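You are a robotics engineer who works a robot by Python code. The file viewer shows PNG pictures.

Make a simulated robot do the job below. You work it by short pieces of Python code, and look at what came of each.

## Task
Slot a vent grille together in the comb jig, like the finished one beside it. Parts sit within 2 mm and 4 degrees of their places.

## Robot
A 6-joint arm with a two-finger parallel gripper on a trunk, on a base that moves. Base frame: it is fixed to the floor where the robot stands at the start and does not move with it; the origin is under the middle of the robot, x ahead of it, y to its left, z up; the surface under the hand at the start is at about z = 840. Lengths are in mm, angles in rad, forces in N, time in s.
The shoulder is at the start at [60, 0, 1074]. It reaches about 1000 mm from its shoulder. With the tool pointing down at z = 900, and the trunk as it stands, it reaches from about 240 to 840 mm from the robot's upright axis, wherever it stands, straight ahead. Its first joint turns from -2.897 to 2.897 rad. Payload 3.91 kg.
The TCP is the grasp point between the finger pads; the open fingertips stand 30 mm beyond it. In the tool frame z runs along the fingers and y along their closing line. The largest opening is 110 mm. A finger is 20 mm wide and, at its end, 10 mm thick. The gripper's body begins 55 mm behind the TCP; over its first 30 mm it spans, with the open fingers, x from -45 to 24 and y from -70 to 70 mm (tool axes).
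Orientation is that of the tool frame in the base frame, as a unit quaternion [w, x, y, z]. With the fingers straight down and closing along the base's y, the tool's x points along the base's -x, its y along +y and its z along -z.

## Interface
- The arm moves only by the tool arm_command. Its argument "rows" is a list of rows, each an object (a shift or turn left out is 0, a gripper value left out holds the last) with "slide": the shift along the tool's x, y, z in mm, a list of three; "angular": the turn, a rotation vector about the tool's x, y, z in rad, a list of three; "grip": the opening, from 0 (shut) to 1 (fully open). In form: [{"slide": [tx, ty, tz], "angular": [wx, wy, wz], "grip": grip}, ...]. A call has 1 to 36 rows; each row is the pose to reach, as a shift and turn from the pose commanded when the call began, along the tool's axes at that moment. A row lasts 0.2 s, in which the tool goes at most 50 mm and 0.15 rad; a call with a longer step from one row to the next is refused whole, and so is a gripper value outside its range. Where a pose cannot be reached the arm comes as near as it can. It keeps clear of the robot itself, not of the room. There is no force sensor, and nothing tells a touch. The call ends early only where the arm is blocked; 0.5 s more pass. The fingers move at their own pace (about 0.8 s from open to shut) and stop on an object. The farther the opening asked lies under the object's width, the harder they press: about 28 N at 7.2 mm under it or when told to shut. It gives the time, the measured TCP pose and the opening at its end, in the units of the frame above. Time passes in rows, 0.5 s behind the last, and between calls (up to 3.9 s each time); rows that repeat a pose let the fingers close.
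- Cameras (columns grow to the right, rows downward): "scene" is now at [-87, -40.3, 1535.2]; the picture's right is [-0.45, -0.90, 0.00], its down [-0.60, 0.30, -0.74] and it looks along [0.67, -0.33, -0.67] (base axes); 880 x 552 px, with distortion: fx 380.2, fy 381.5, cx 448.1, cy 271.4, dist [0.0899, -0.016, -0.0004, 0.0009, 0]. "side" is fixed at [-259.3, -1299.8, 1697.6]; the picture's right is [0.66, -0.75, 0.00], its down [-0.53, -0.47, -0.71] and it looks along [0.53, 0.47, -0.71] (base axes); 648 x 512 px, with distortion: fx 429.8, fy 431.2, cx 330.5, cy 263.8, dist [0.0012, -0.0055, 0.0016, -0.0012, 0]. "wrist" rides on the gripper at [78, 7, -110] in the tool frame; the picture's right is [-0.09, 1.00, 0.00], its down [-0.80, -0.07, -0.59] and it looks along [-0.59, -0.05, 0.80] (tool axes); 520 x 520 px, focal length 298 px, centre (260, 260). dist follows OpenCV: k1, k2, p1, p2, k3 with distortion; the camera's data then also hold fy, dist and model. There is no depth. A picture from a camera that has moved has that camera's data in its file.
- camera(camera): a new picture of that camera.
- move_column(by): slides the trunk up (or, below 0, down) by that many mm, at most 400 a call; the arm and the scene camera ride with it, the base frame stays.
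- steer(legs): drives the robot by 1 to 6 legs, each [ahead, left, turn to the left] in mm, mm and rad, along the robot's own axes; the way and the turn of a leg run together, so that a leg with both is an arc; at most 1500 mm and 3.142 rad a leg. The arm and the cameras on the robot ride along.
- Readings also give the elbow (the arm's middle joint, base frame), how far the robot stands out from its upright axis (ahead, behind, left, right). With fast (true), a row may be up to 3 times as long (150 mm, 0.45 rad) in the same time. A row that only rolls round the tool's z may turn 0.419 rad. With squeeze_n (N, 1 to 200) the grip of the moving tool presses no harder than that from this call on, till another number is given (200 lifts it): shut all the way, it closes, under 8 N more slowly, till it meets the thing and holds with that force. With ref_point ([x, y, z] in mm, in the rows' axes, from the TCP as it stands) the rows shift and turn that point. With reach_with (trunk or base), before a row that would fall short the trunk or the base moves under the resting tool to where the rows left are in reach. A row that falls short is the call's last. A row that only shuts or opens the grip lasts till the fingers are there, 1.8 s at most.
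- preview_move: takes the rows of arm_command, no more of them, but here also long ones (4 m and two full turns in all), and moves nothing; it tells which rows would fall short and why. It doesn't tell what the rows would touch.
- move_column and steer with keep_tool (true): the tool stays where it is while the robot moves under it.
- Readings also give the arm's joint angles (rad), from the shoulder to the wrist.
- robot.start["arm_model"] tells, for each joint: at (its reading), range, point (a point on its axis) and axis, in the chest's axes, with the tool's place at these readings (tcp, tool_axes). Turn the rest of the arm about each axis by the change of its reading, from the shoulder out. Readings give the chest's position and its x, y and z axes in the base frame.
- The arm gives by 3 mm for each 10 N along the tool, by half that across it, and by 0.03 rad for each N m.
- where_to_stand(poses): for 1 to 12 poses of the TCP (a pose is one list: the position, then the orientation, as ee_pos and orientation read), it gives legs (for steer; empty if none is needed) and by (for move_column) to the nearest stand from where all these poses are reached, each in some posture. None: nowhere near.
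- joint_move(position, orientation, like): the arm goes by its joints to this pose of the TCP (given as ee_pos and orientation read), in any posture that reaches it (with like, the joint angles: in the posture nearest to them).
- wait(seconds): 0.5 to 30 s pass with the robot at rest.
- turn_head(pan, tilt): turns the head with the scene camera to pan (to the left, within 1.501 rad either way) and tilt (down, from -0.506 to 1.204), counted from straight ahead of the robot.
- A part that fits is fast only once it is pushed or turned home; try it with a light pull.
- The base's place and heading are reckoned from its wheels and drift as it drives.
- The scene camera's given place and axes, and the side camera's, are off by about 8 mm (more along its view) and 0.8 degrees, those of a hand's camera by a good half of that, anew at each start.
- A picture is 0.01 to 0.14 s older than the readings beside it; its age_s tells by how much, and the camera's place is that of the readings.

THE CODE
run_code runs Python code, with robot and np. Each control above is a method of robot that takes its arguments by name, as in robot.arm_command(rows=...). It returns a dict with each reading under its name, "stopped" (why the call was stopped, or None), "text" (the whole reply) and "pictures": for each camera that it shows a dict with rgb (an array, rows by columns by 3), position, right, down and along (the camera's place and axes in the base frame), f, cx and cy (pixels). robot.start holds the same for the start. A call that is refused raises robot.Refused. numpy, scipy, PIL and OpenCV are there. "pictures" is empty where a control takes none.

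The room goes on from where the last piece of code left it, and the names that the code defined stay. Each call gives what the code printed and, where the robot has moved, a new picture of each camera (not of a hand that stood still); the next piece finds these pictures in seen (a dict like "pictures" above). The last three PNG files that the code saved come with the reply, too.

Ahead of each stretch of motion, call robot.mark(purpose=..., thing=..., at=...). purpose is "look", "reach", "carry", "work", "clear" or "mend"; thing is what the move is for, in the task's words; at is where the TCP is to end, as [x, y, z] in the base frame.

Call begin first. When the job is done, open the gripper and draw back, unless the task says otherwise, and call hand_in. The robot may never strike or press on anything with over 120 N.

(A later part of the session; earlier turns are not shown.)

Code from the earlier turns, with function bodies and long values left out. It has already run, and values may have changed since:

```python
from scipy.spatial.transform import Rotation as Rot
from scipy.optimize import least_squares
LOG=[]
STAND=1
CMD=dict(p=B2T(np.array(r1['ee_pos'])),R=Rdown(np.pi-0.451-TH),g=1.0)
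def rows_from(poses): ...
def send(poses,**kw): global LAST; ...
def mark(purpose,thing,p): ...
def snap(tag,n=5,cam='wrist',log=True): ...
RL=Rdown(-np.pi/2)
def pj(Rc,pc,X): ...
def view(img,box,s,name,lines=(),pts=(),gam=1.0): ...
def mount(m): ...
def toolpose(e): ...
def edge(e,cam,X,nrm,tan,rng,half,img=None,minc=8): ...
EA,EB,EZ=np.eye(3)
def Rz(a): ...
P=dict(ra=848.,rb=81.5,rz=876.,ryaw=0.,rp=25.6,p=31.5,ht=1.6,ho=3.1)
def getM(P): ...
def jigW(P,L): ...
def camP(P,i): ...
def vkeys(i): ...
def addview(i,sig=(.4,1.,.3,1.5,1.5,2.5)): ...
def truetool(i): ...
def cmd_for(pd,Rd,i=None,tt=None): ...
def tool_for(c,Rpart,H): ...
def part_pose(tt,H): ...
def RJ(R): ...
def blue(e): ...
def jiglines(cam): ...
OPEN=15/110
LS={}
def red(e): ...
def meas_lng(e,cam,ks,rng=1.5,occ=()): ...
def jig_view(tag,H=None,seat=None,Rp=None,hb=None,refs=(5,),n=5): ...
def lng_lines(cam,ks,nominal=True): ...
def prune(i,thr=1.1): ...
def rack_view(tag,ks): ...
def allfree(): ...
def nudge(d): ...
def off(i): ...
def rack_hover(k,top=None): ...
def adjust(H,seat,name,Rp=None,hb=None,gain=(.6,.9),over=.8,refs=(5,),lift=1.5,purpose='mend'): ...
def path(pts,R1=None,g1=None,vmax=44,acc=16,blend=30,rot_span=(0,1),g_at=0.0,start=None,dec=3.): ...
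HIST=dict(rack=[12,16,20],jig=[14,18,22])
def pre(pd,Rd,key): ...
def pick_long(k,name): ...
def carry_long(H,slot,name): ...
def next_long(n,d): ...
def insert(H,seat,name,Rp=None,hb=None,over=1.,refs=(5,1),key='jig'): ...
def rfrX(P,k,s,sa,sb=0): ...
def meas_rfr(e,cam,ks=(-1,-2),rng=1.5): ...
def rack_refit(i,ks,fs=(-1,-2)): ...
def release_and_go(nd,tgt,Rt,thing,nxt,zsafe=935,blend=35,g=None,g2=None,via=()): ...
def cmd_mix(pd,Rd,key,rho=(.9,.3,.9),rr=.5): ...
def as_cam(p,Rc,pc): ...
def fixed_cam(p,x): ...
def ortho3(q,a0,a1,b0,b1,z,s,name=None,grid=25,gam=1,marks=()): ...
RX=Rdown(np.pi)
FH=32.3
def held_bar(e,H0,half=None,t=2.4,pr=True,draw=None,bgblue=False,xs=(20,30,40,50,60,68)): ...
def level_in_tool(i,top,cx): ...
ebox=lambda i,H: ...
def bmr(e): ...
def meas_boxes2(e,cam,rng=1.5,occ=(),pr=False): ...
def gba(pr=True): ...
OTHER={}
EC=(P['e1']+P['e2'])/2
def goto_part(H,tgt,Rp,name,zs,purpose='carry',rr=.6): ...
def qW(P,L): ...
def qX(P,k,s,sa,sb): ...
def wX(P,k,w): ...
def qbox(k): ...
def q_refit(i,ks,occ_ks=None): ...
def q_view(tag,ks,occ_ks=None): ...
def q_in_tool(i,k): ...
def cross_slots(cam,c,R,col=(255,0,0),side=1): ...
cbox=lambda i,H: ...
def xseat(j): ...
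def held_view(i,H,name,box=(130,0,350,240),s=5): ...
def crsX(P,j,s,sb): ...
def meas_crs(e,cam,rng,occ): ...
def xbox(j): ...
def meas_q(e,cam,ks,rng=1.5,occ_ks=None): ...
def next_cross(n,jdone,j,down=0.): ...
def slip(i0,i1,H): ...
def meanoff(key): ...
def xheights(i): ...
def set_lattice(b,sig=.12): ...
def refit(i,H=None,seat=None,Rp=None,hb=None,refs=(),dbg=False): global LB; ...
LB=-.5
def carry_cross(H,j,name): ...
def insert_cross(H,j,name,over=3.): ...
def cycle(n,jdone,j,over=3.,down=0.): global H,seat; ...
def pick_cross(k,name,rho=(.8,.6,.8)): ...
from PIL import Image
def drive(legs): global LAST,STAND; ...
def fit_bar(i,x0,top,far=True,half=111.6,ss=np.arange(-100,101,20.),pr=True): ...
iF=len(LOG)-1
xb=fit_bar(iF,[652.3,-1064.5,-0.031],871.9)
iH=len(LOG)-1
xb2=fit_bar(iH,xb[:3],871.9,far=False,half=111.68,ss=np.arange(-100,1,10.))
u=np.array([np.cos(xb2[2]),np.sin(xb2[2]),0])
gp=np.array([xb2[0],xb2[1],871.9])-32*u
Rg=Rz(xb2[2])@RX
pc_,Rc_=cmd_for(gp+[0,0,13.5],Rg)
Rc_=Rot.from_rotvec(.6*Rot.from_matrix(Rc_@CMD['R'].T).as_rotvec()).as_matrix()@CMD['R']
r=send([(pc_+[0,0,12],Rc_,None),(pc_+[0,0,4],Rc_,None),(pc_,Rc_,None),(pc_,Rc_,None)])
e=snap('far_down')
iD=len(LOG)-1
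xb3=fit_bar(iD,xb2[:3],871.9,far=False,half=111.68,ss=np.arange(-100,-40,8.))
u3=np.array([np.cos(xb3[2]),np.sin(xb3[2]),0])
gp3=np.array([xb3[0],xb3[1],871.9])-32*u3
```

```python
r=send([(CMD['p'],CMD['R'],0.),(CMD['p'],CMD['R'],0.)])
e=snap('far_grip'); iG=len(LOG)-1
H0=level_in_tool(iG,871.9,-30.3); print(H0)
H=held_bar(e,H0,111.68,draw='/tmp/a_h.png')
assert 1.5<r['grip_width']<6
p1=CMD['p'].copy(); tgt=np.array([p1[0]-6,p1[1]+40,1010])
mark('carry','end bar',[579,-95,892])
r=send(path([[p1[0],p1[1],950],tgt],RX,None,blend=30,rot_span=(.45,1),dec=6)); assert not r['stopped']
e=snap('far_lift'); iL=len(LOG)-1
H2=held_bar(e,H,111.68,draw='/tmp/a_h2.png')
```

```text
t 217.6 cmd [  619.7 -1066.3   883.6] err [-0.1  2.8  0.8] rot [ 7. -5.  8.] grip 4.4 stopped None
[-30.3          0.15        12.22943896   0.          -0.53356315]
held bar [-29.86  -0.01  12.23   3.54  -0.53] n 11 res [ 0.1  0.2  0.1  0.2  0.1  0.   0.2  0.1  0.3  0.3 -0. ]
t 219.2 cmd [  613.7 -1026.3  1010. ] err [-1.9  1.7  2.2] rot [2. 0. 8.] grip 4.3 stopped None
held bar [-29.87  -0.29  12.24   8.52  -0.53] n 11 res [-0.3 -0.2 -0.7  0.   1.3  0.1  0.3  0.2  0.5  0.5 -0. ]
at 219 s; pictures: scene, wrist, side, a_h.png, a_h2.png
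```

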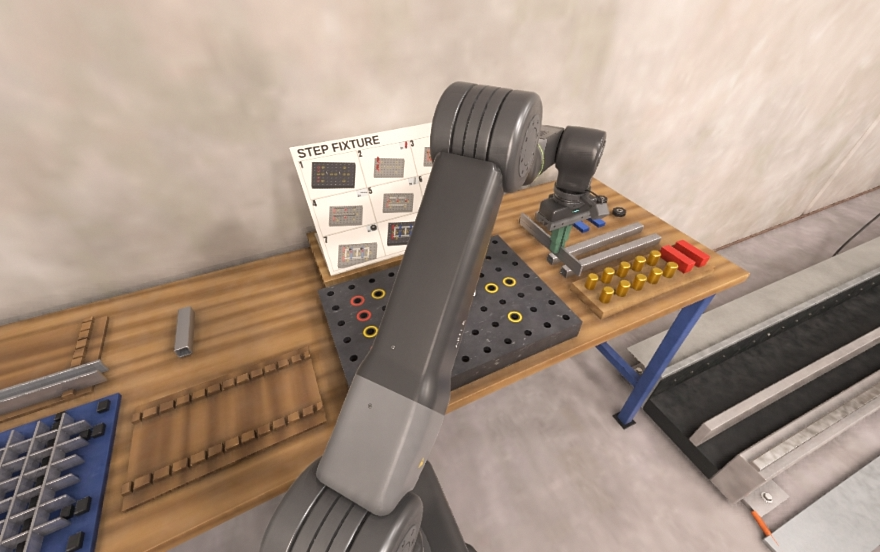

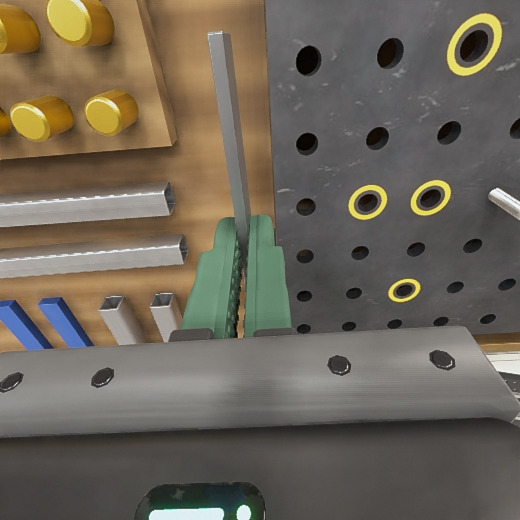

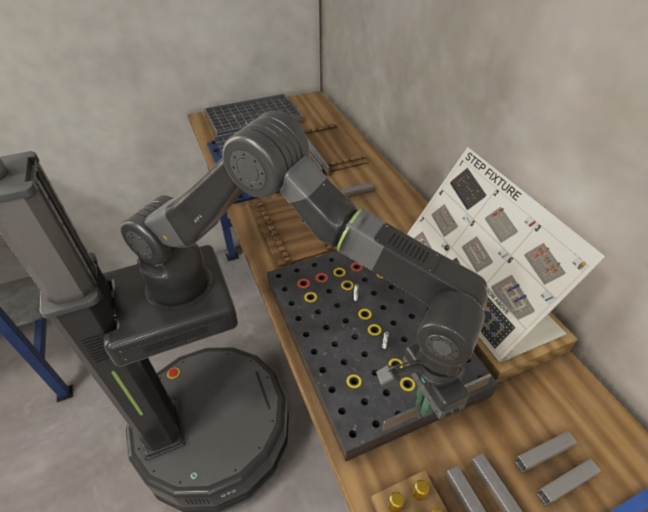

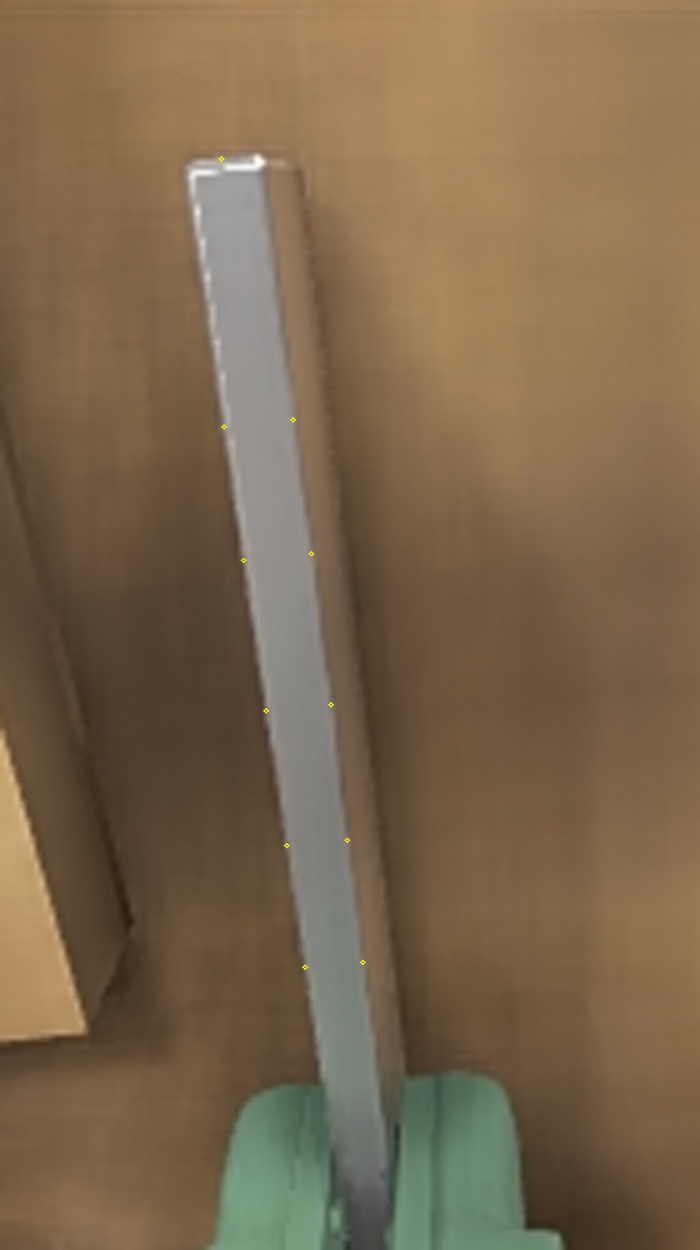

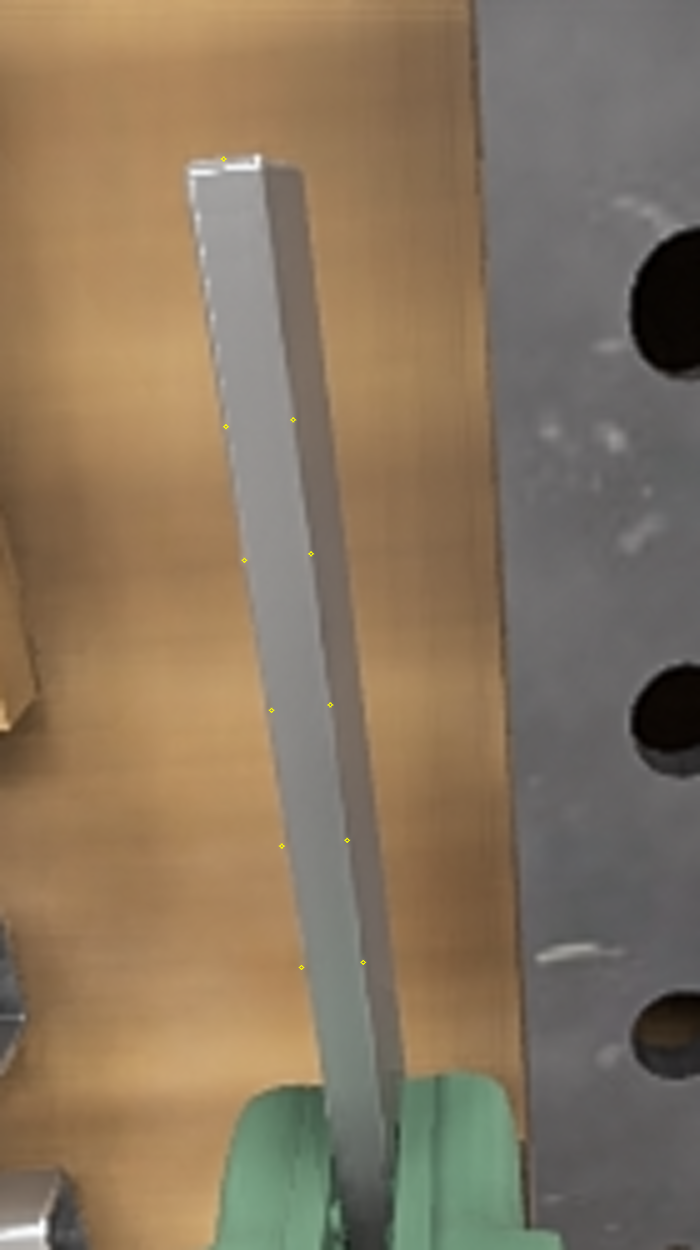

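```python
H=np.array([-29.86,.15,12.23,0,-.53]); EL=111.68
r=drive([[0,430,0]]); assert not r['stopped']
seat=jigW(P,[0,-EC,P['pz']+FH]); Rp=RJ(RX)
pd,Rd=tool_for(seat+[0,-1.5,34],Rp,H); pc_,Rc_=pre(pd,Rd,'x')
print(seat,pc_)
mark('carry','end bar',pc_-[0,0,34])
r=send(path([[590,-330,1005],[pc_[0],pc_[1]-8,965],pc_],Rc_,None,blend=[100,40],rot_span=(0,.8),dec=4)); assert not r['stopped']
e=snap('e2_hover'); i=len(LOG)-1
view(e['pic']['f32'],(0,0,520,350),3,'/tmp/a_wrist.png',jiglines(camP(P,i)));
```

```text
t 222.2 base [ -24.1   -500.1     -0.444] [ 162.3   -103.7     -0.433] cmd [ 616.2 -583.6 1010. ] err [-2.1  3.5  1.7] rot [ 2. -1.  8.] stopped None
[610.7433524  -94.76290639 883.60240302] [582.40048035 -95.67996704 928.64157576]
t 226.3 cmd [582.4 -95.7 928.6] err [-6.7  3.9  1.4] rot [ 3. -2.  8.] grip 4.3 stopped None
at 226 s; pictures: scene, wrist, side, a_wrist.png
```

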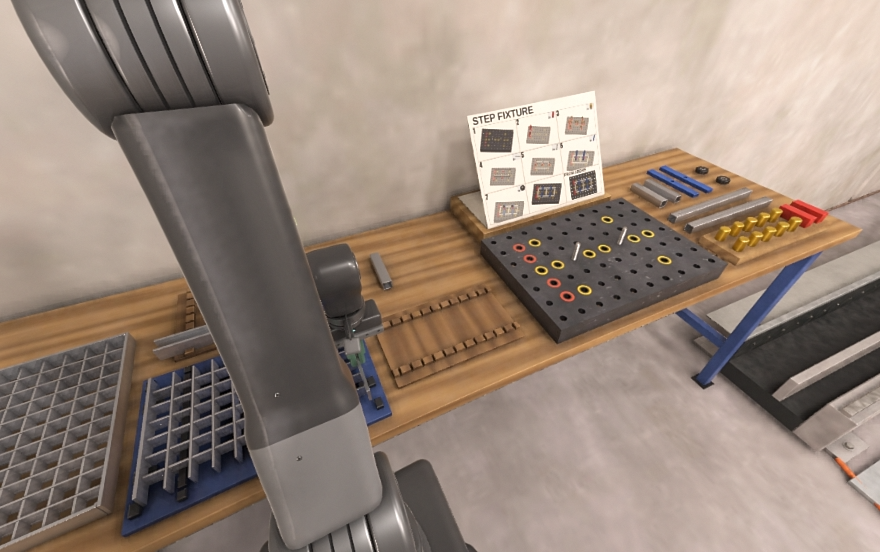

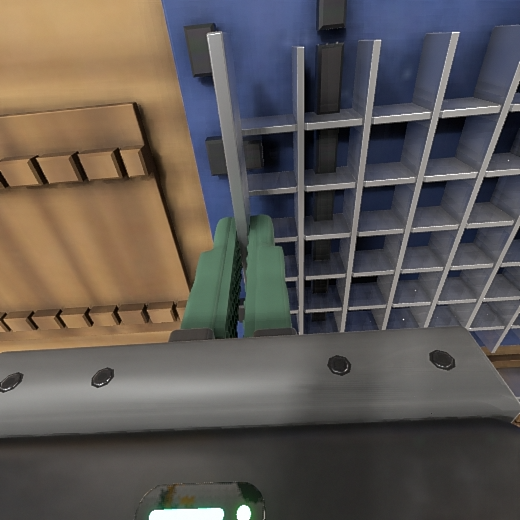

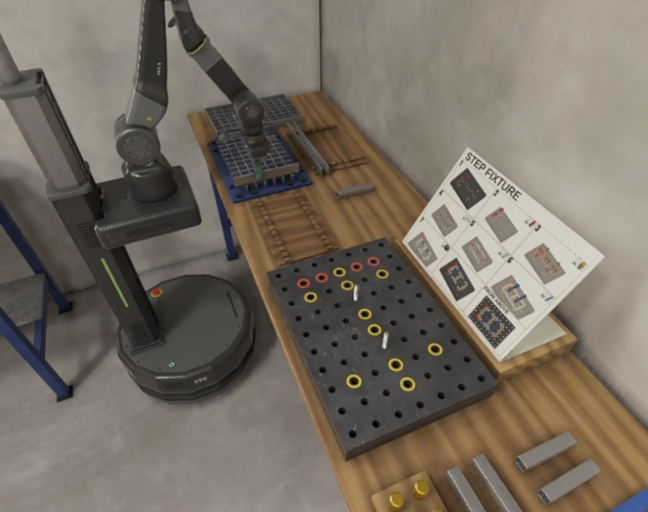

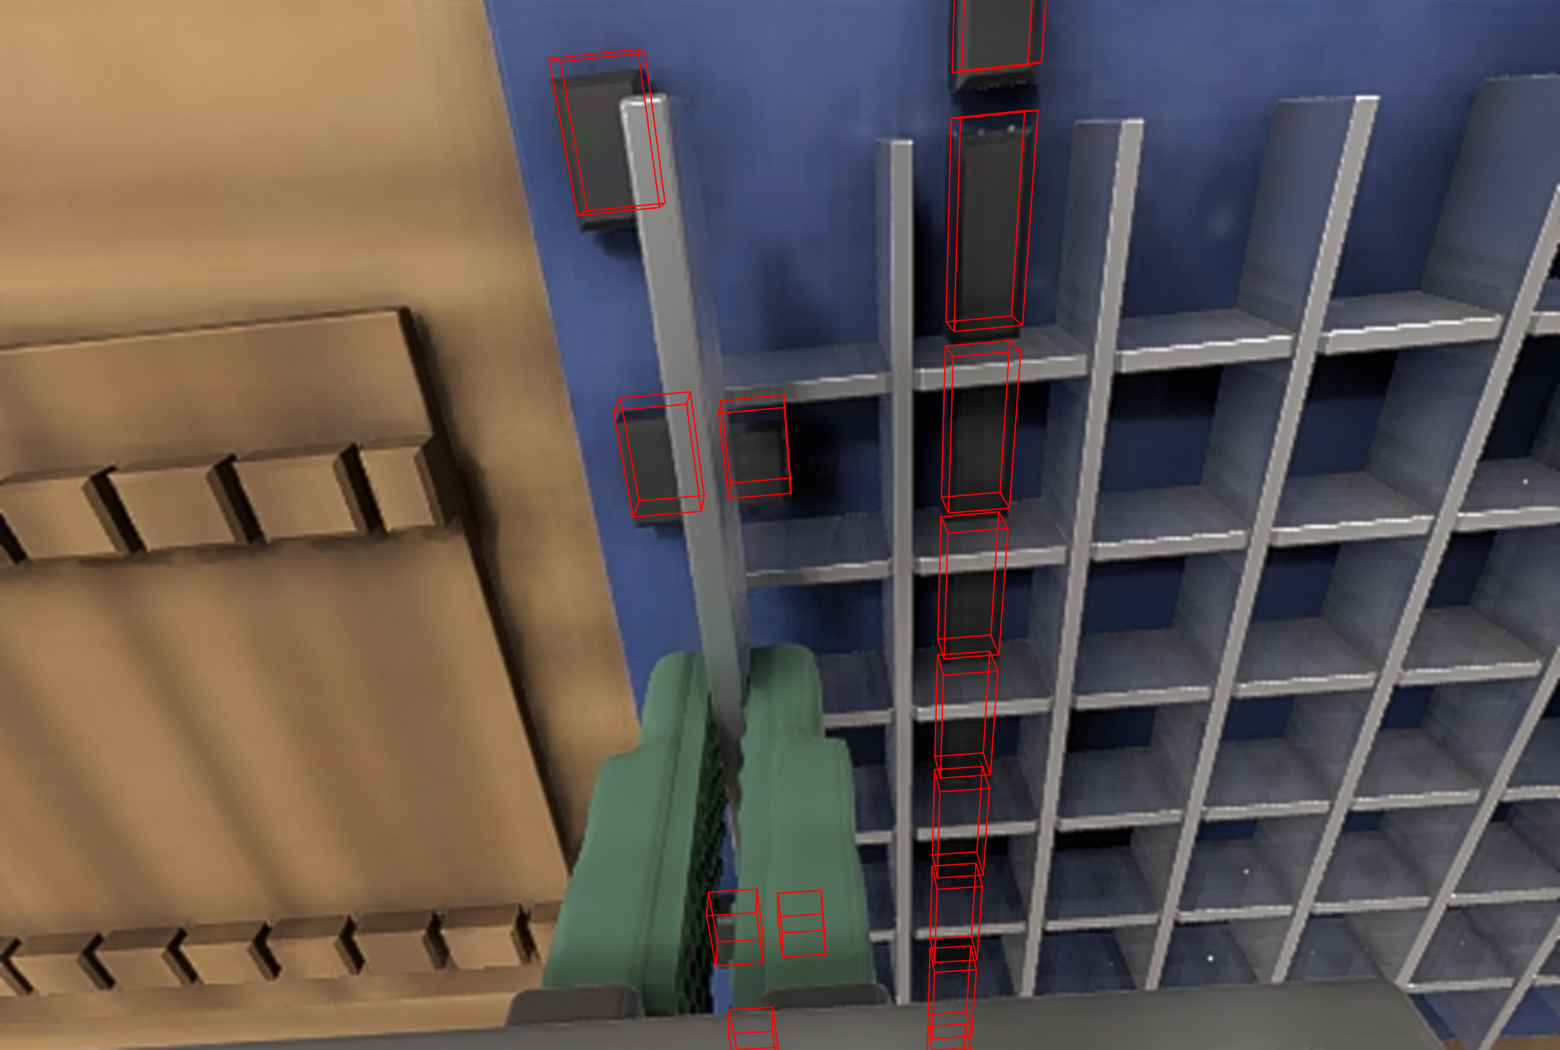

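```python
def camP(P,i):
    e=LOG[i]
    if 'tp' not in e: e['tp']=toolpose(e)
    Rt,pt=e['tp']
    if 'v%d_0'%i in P:
        v=np.array([P['v%d_%d'%(i,j)] for j in range(6)]); Rt=Rot.from_rotvec(v[3:]/1000).as_matrix()@Rt; pt=pt+v[:3]
    if e['stand'] in(0,3):
        s='s%d'%e['stand']; Z=Rz(P[s+'y']/1000); c=np.array([613,84,0]); Rt=Z@Rt; pt=Z@(pt-c)+c-[P[s+'a'],P[s+'b'],0]
    Rm,pm=mount(getM(P)); return Rt@Rm,pt+Rt@pm
print(STAND, e['stand'])
i=len(LOG)-1
P.update(s3a=0.,s3b=0.,s3y=0.)
set_lattice(LB)
def score(i,H):
    e=LOG[i]; occ=[ebox(i,H)]+list(OTHER.values()); cam=camP(P,i)
    return len(meas_crs(e,cam,.7,occ)),len(meas_lng(e,cam,LS,.7,occ))
res=[]
for y in(-15,-10,-5,0,5,10):
    for a in np.arange(0,6.1,1.):
        P.update(s3a=a,s3y=y,s3b=0.); 
        sb=[]
        for b in np.arange(-3,3.1,1.):
            P['s3b']=b; s=score(i,H); res.append((s[0]+s[1],s,y,a,b))
res.sort(key=lambda t:-t[0]); print(res[:10])
```

```text
3 3
[(88, (41, 47), -10, np.float64(0.0), np.float64(0.0)), (78, (38, 40), 0, np.float64(1.0), np.float64(0.0)), (76, (41, 35), -5, np.float64(0.0), np.float64(0.0)), (72, (41, 31), -5, np.float64(1.0), np.float64(0.0)), (71, (31, 40), 0, np.float64(1.0), np.float64(-1.0)), (68, (31, 37), -15, np.float64(0.0), np.float64(0.0)), (68, (21, 47), -10, np.float64(0.0), np.float64(-1.0)), (68, (11, 57), -10, np.float64(0.0), np.float64(1.0)), (68, (30, 38), 5, np.float64(1.0), np.float64(0.0)), (67, (10, 57), -10, np.float64(0.0), np.float64(-2.0))]
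at 226 s; pictures: none, as the robot has not moved
```

```python
P.update(s3a=0.,s3b=0.,s3y=-10.)
addview(i,(3,3,.7,1.5,1.5,10)); refit(i,H,seat,Rp,ebox,dbg=True)
print([round(P[k],2) for k in vkeys(i)])
# fold the view's planar offset into the stand offset
Rt,pt=truetool(i); R0_,p0_=LOG[i]['tp']
yaw=Rot.from_matrix(Rt@R0_.T).as_rotvec()[2]; Z=Rz(yaw); c=np.array([613,84,0]); d=Z@(p0_-c)+c-pt
P.update(s3a=d[0],s3b=d[1],s3y=1000*yaw); print(P['s3a'],P['s3b'],P['s3y'])
addview(i,(.8,.8,.7,1.5,1.5,1.5)); refit(i,H,seat,Rp,ebox,dbg=True)
view(e['pic']['f32'],(0,0,520,350),3,'/tmp/a_wrist.png',jiglines(camP(P,i)));
print(xheights(i))
for k in HIST: print(k,meanoff(k)[0].round(2),(1000*Rot.from_matrix(meanoff(k)[1]).as_rotvec()).round(1))
print(held_bar(e,H,EL,bgblue=True))
```

```text
shifts [ 0.2  0.1  0.1  0.1  0.3  0.3  0.  -0.  -0.2 -0.2 -0.2]
92 e2_hover {'lng92': (42, 0.19), 'crs92': (41, 0.19)} true-cmd [-8.6   4.75  1.78] [ 8.2 -0.5  6.9] lattice b from 11 of 11 edges -0.2 v_b -0.4
part top centre - target [-7.06  4.02 34.65] rot [ 5.9 -1.4  2.6]
[np.float64(-0.11), np.float64(-0.39), np.float64(1.11), np.float64(-0.43), np.float64(-0.03), np.float64(6.26)]
1.2106024891872949 0.14998624942947458 -3.73550007864599
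shifts [ 0.2  0.1  0.   0.   0.3  0.3 -0.  -0.  -0.2 -0.3 -0.3]
92 e2_hover {'lng92': (42, 0.19), 'crs92': (41, 0.19)} true-cmd [-8.6   4.75  1.78] [ 8.2 -0.5  7. ] lattice b from 11 of 11 edges -0.2 v_b 0.0
part top centre - target [-7.06  4.03 34.65] rot [ 6.  -1.4  2.6]
{2.5: ('tan 1.56', []), 4.5: ('tan 1.98', []), 3.5: ('tan 1.77', []), 1.5: ('tan 1.35', []), 0.5: ('tan 1.15', []), -0.5: ('tan 0.94', [0.34]), -1.5: ('tan 0.73', [0.05, 0.01, -0.01, -0.03]), -2.5: ('tan 0.52', [-0.09, -0.09, -0.12, -0.13, -0.15]), -3.5: ('tan 0.32', [0.09, 0.05, 0.01, -0.01, -0.07]), -4.5: ('tan 0.11', [-0.0, 0.07, -0.0, 0.07, -0.07])}
rack [-0.93 -0.97 -0.38] [0.5 6.7 2.8]
jig [-2.71 -0.18  1.18] [-2.1  5.9  2.9]
q [-2.55 -1.05  0.01] [4.  0.9 2.2]
x [-1.52 -0.62  1.17] [2.2 0.9 4.3]
held bar [-29.88  -0.18  12.23   4.42  -0.53] n 11 res [ 0.1  0.6  0.1  0.   0.1  0.4  0.2 -0.   0.1  0.  -0. ]
[-29.87559855  -0.176576    12.23274812   4.42138523  -0.52968469]
at 226 s; pictures: a_wrist.png
```

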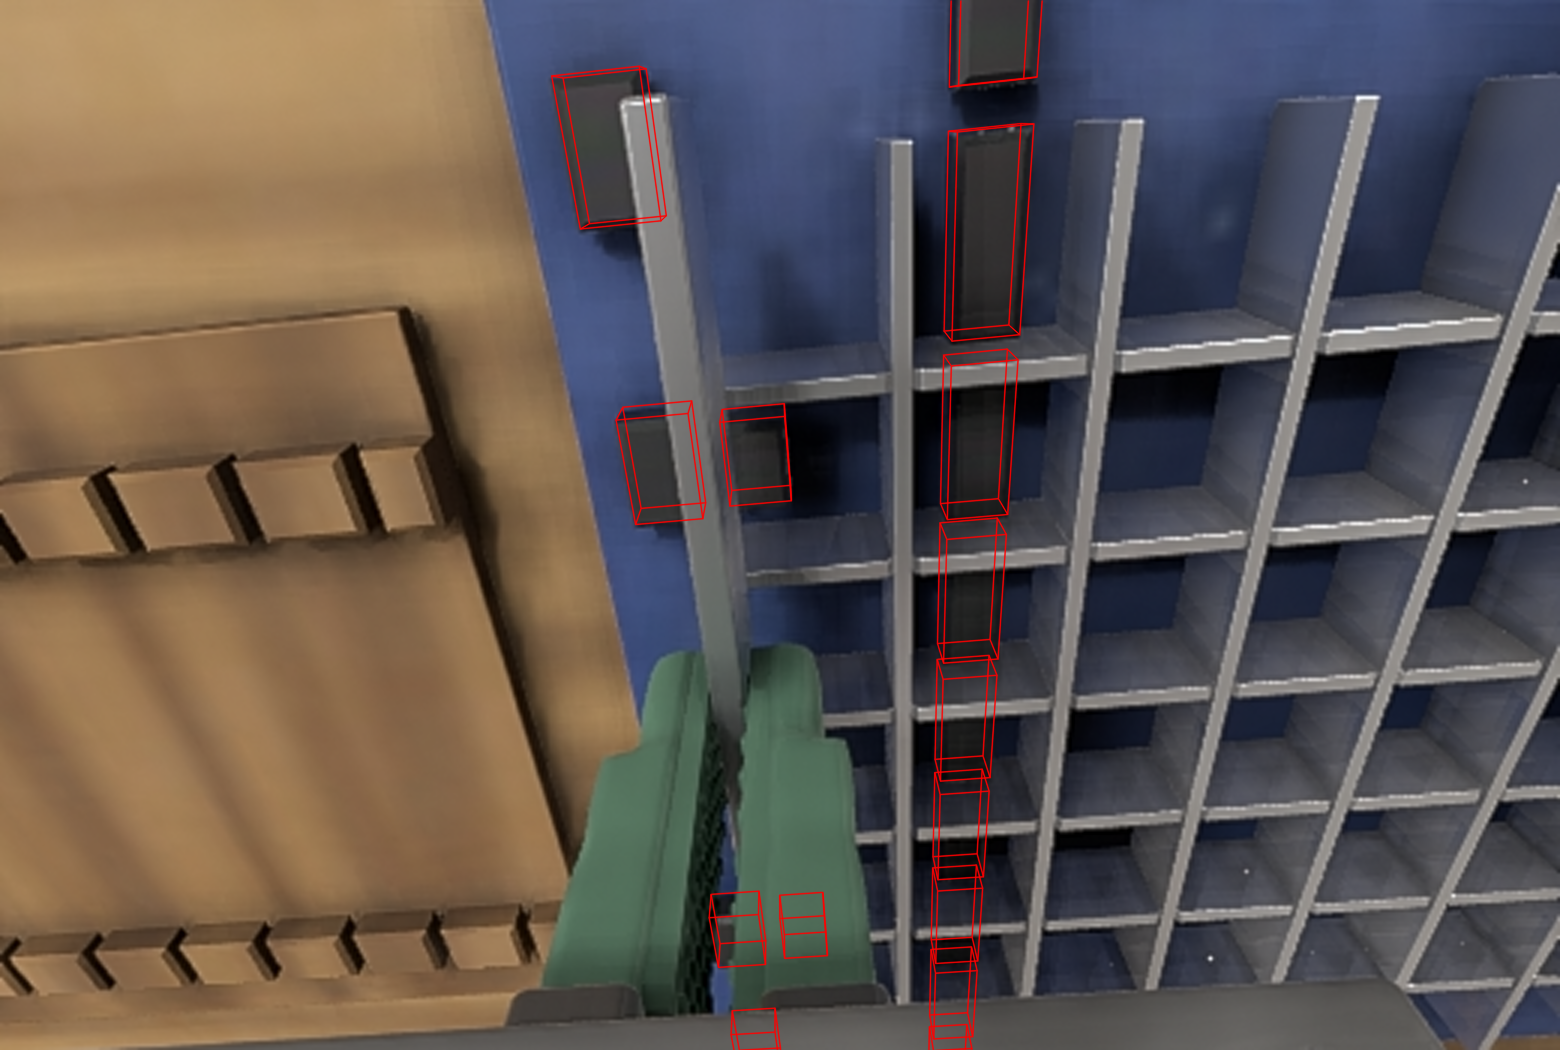

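```python
CMD['p']=CMD['p']+[-7,5,0]; CMD['R']=Rz(.003)@CMD['R']
LOG[i]['cmd']=dict(p=CMD['p'].copy(),R=CMD['R'].copy(),g=CMD['g'])
r=goto_part(H,seat+[0,-1.6,0],Rp,'end bar',(32,27.5,21,16.5,15))
i=jig_view('e2_low',H,seat,Rp,ebox)
view(LOG[i]['pic']['f32'],(0,0,520,350),3,'/tmp/a_wrist.png',jiglines(camP(P,i)));
```

```text
t 227.6 cmd [582.5 -96.2 909. ] err [ 1.9 -1.2  3.6] rot [ 7. -3.  9.] grip 4.3 stopped None
93 e2_low {'lng93': (29, 0.18), 'crs93': (34, 0.12)} true-cmd [-0.65 -1.47  3.79] [11.1 -1.7  5.8] lattice b from 9 of 12 edges -0.14 v_b -0.1
part top centre - target [ 0.98 -2.67 17.06] rot [ 5.3 -1.8  2.9]
at 228 s; pictures: scene, wrist, side, a_wrist.png
```

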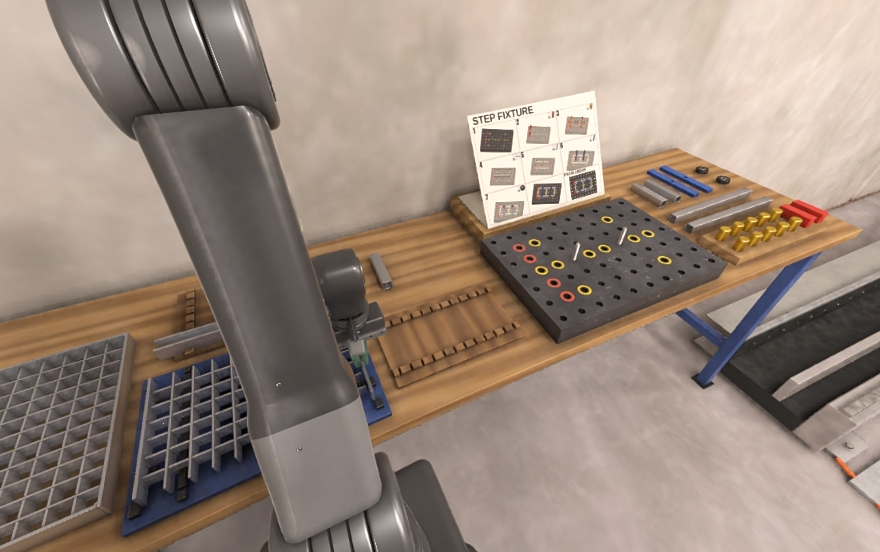

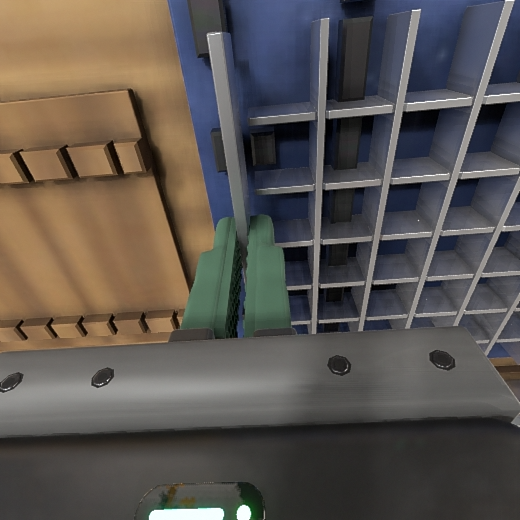

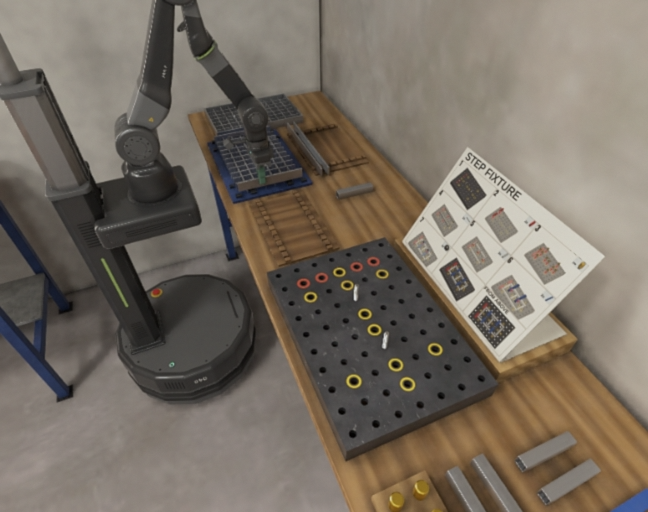

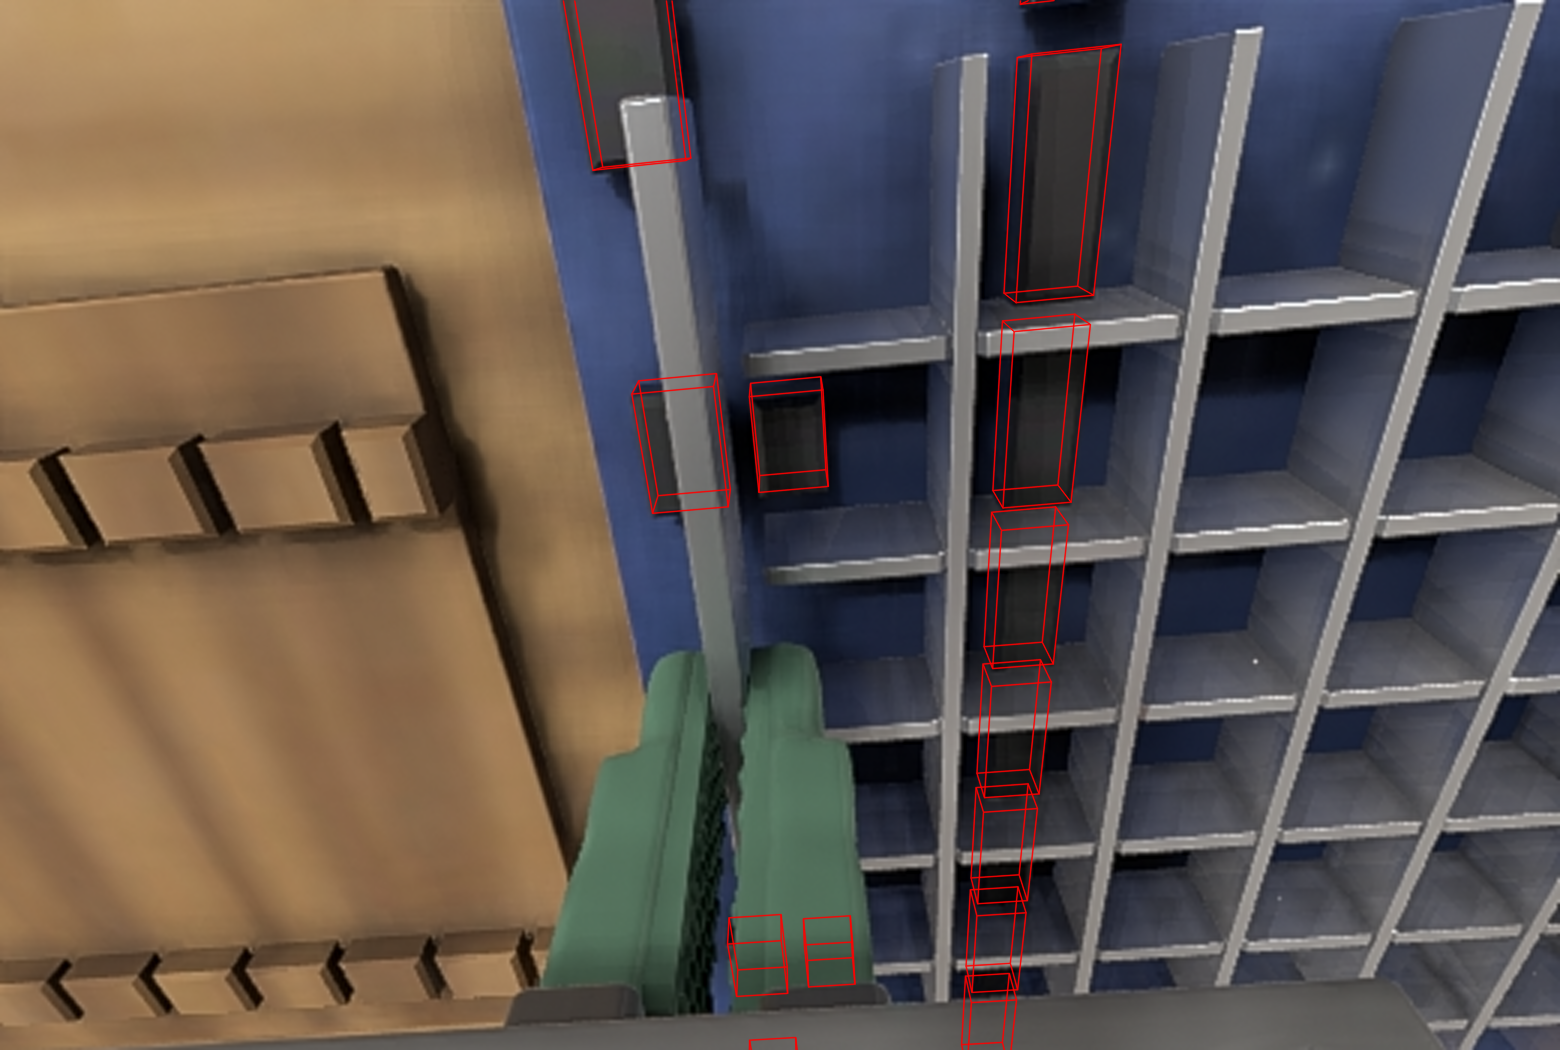

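```python
r=goto_part(H,seat+[0,-.4,0],Rp,'end bar',(14.5,12.8))
i=jig_view('e2_line',H,seat,Rp,ebox)
view(LOG[i]['pic']['f32'],(160,0,360,250),5,'/tmp/a_wrist.png',jiglines(camP(P,i)));
```

```text
t 228.2 cmd [581.5 -93.7 904.8] err [ 1.9 -2.   3. ] rot [4. 5. 8.] grip 4.3 stopped None
94 e2_line {'lng94': (26, 0.17), 'crs94': (34, 0.12)} true-cmd [-0.9  -1.32  3.43] [7.4 2.4 6.8] lattice b from 9 of 12 edges -0.19 v_b -0.3
part top centre - target [-0.29 -0.2  12.34] rot [-1.6  3.4  2.1]
at 228 s; pictures: scene, wrist, side, a_wrist.png
```

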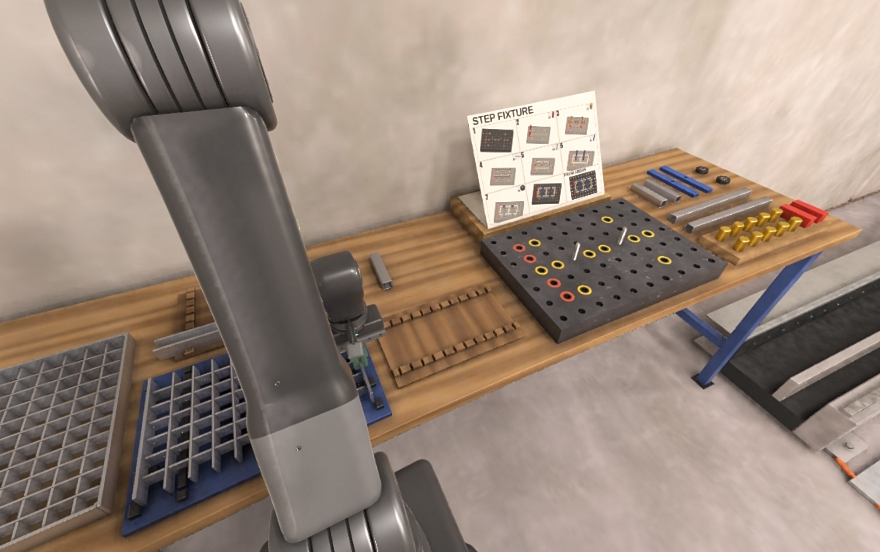

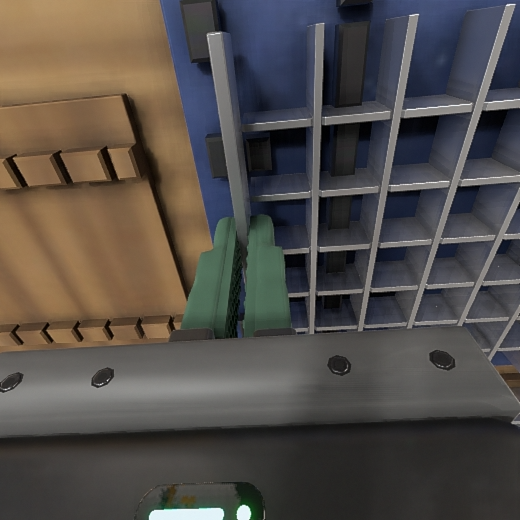

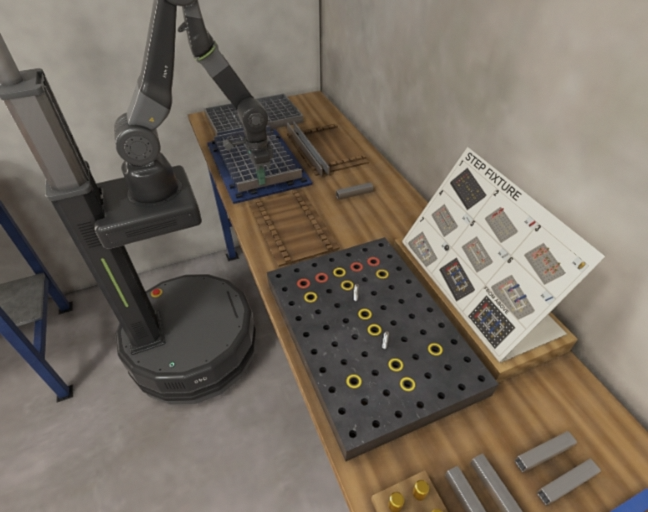

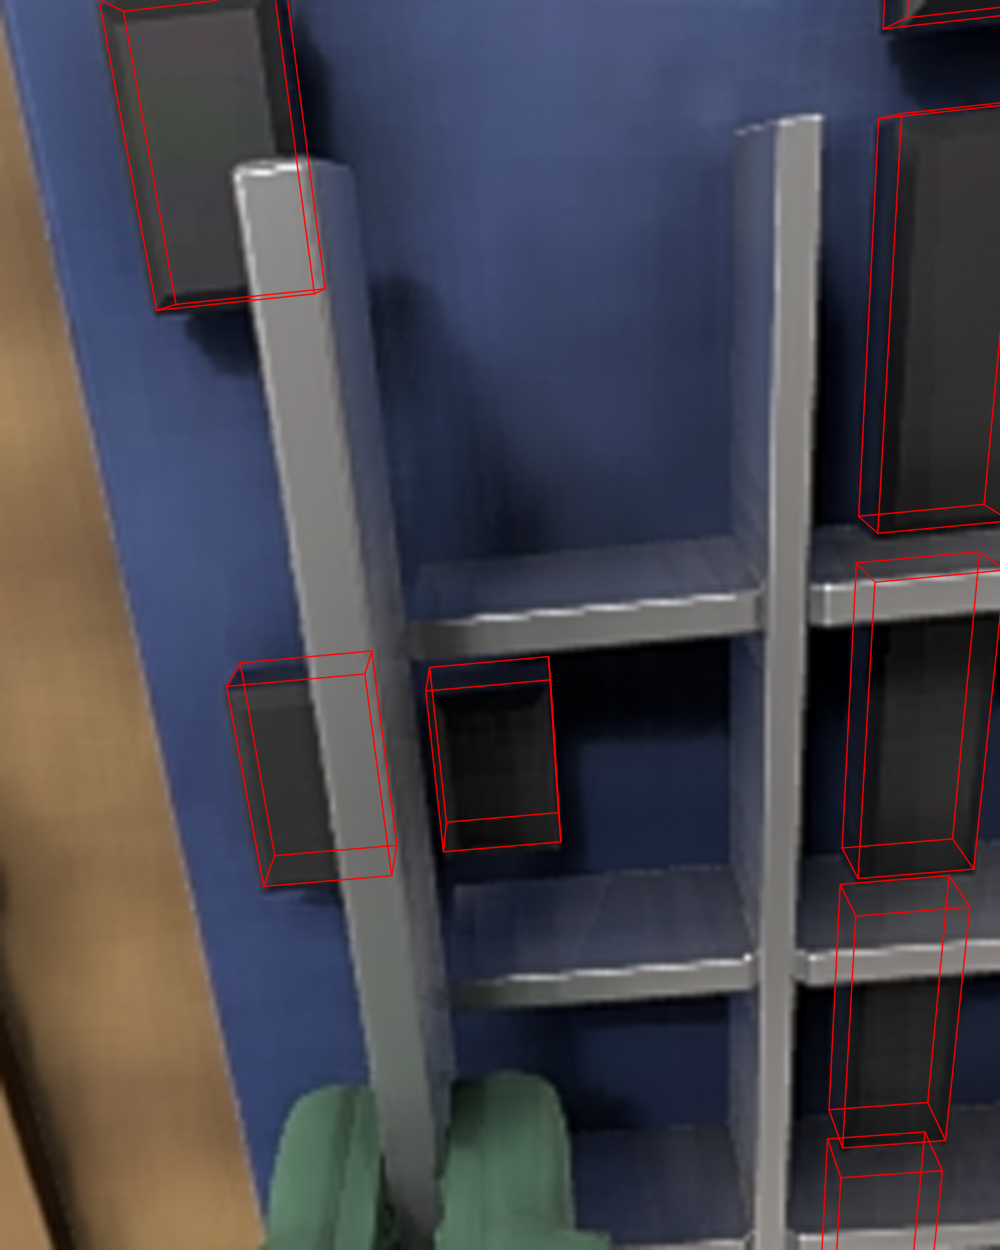

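```python
r=goto_part(H,seat+[-.1,-.1,0],Rp,'end bar',(9,5,1,-1.2,-1.8),rr=.3)
i=jig_view('e2_seat',H,seat,Rp,ebox)
print(held_bar(LOG[i],H,EL,bgblue=True))
view(LOG[i]['pic']['f32'],(160,0,360,250),5,'/tmp/a_wrist.png',jiglines(camP(P,i)));
```

```text
t 229.4 cmd [581.7 -93.6 890.6] err [ 1.4 -1.4  5.9] rot [ 5. -0.  7.] grip 4.4 stopped None
95 e2_seat {'lng95': (23, 0.19), 'crs95': (24, 0.14)} true-cmd [-1.15 -1.16  5.7 ] [ 8.4 -0.4  4.6] lattice b from 9 of 12 edges -0.1 v_b 0.3
part top centre - target [-0.35  0.03  0.49] rot [-0.1 -0.5 -0.7]
held bar [-29.89  -0.07  12.23  -0.35  -0.53] n 11 res [-0.1 -0.  -0.1 -0.1 -0.1  0.   0.  -0.   0.  -0.   0. ]
[-29.89297457  -0.07389678  12.2277273   -0.35462096  -0.53012382]
at 229 s; pictures: scene, wrist, side, a_wrist.png
```

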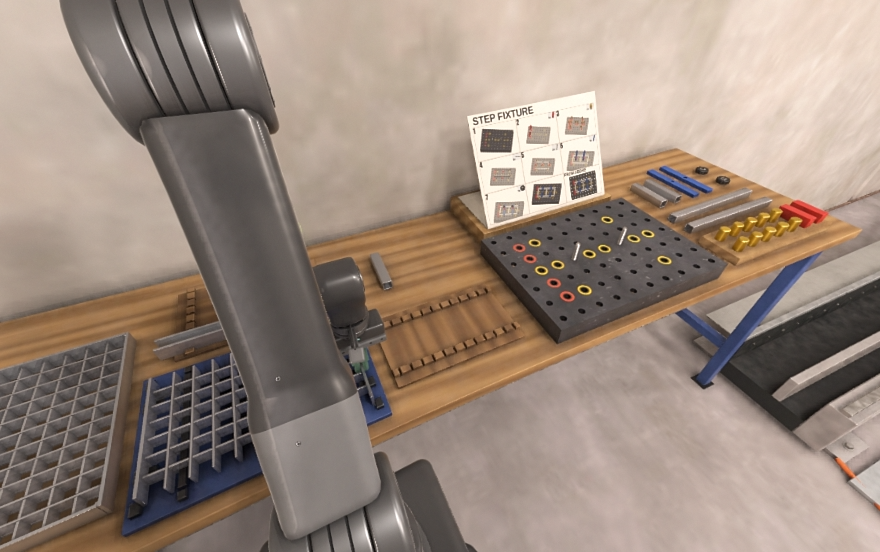

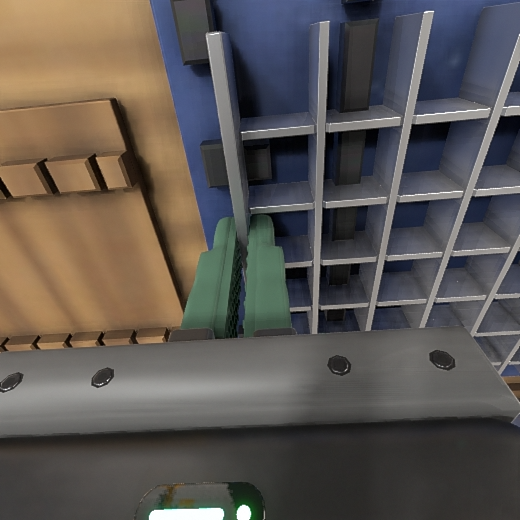

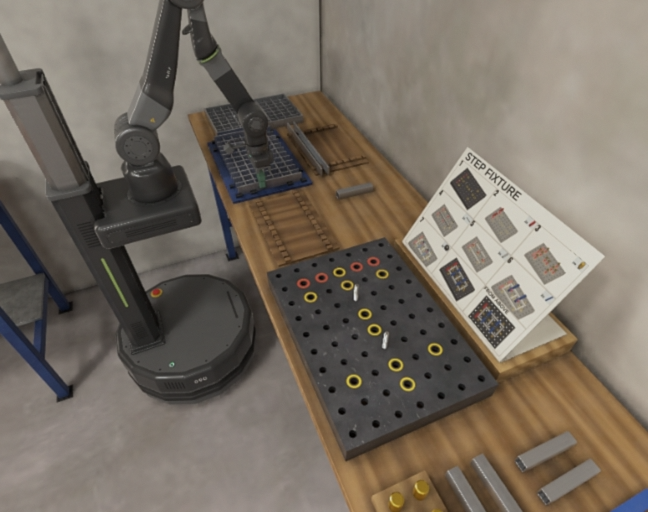

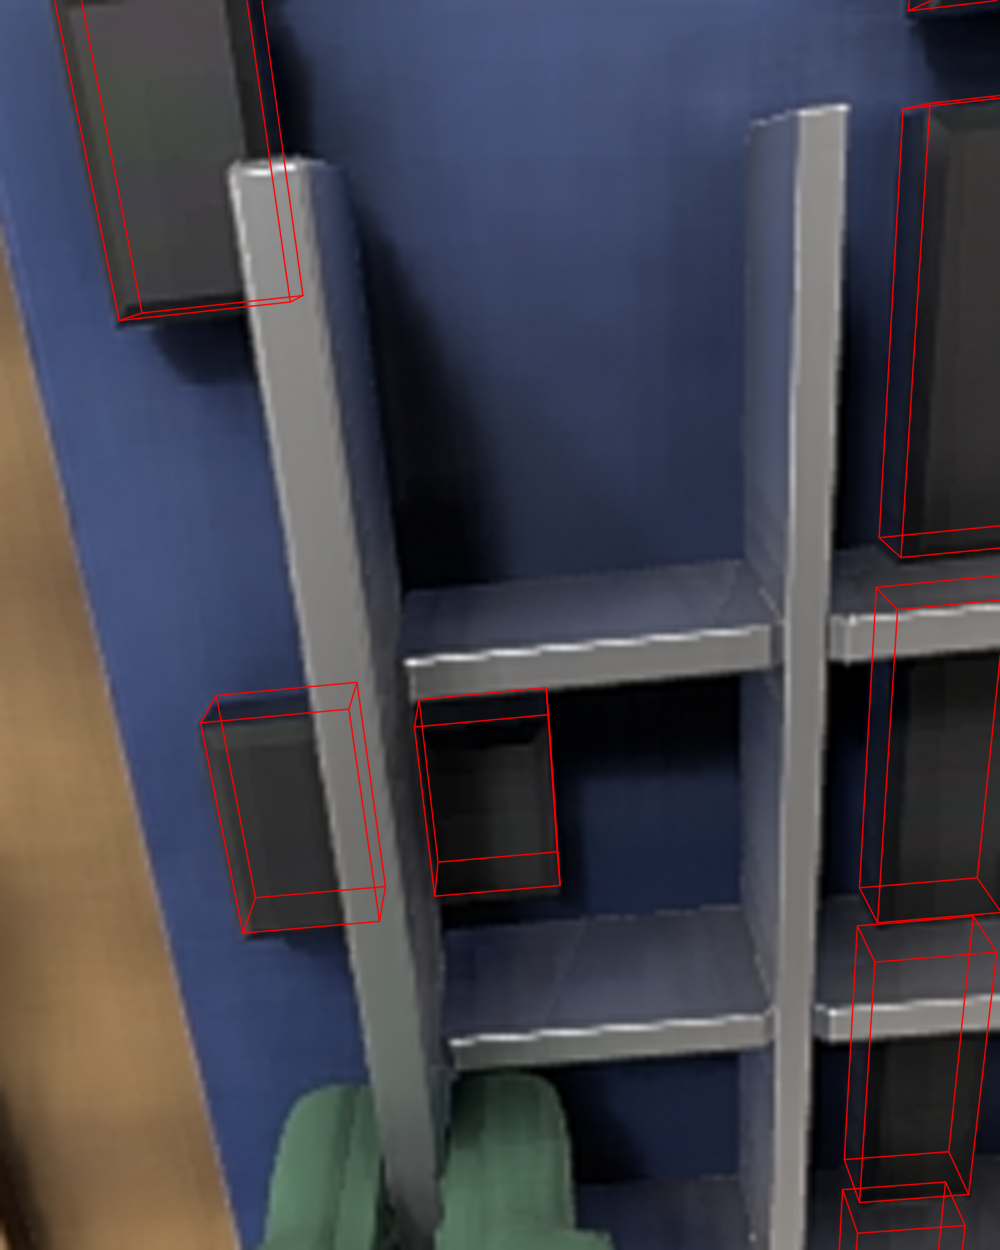

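```python
c,R_=part_pose(truetool(i),H); OTHER['E2']=ebox(i,H); E2=c.copy()
CMD['p']=CMD['p']+[0,-.5,1.5]; CMD['R']=Rz(.002)@CMD['R']
print({k:round(P[k],2) for k in ('ft','fl','fda1','fda2','fdb1','fdb2','fz','ra','rb','rz','ryaw','rp','fa')}, OPEN*110)
top=rfrX(P,-2,0,0); print(top, rfrX(P,-1,0,0))
tgt,Rt=pre(top+[0,0,42],Rz(P['ryaw']/1000)@RL,'rack')
p1=CMD['p'].copy()
ps=path([[p1[0],p1[1],945],[tgt[0],tgt[1],950],tgt],Rt,None,blend=35,rot_span=(.12,.88),dec=4)
print(len(ps),robot.preview_move(rows=rows_from(ps))['text'])
sN=jigW(P,[-P['fa'],0,P['pz']+FH]); sF=jigW(P,[P['fa'],0,P['pz']+FH]); print(sN,sF)
print(robot.preview_move(rows=rows_from([(sN+[0,0,60],RL,None),(sN+[0,0,10],RL,None)]))['text'])
```

```text
{'ft': np.float64(2.32), 'fl': np.float64(180.41), 'fda1': np.float64(0.09), 'fda2': np.float64(0.09), 'fdb1': np.float64(-0.09), 'fdb2': np.float64(0.09), 'fz': np.float64(6.94), 'ra': np.float64(847.08), 'rb': np.float64(82.77), 'rz': np.float64(872.79), 'ryaw': np.float64(-3.12), 'rp': np.float64(25.92), 'fa': np.float64(114.43)} 14.999999999999998
[795.32472246  83.02260748 879.72942751] [821.24808814  82.7632892  879.72942751]
18 every row is in reach
[496.95903069  83.97606759 883.60240302] [725.81719978  83.14859502 883.60240302]
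every row is in reach
at 229 s; pictures: scene, wrist, side
```

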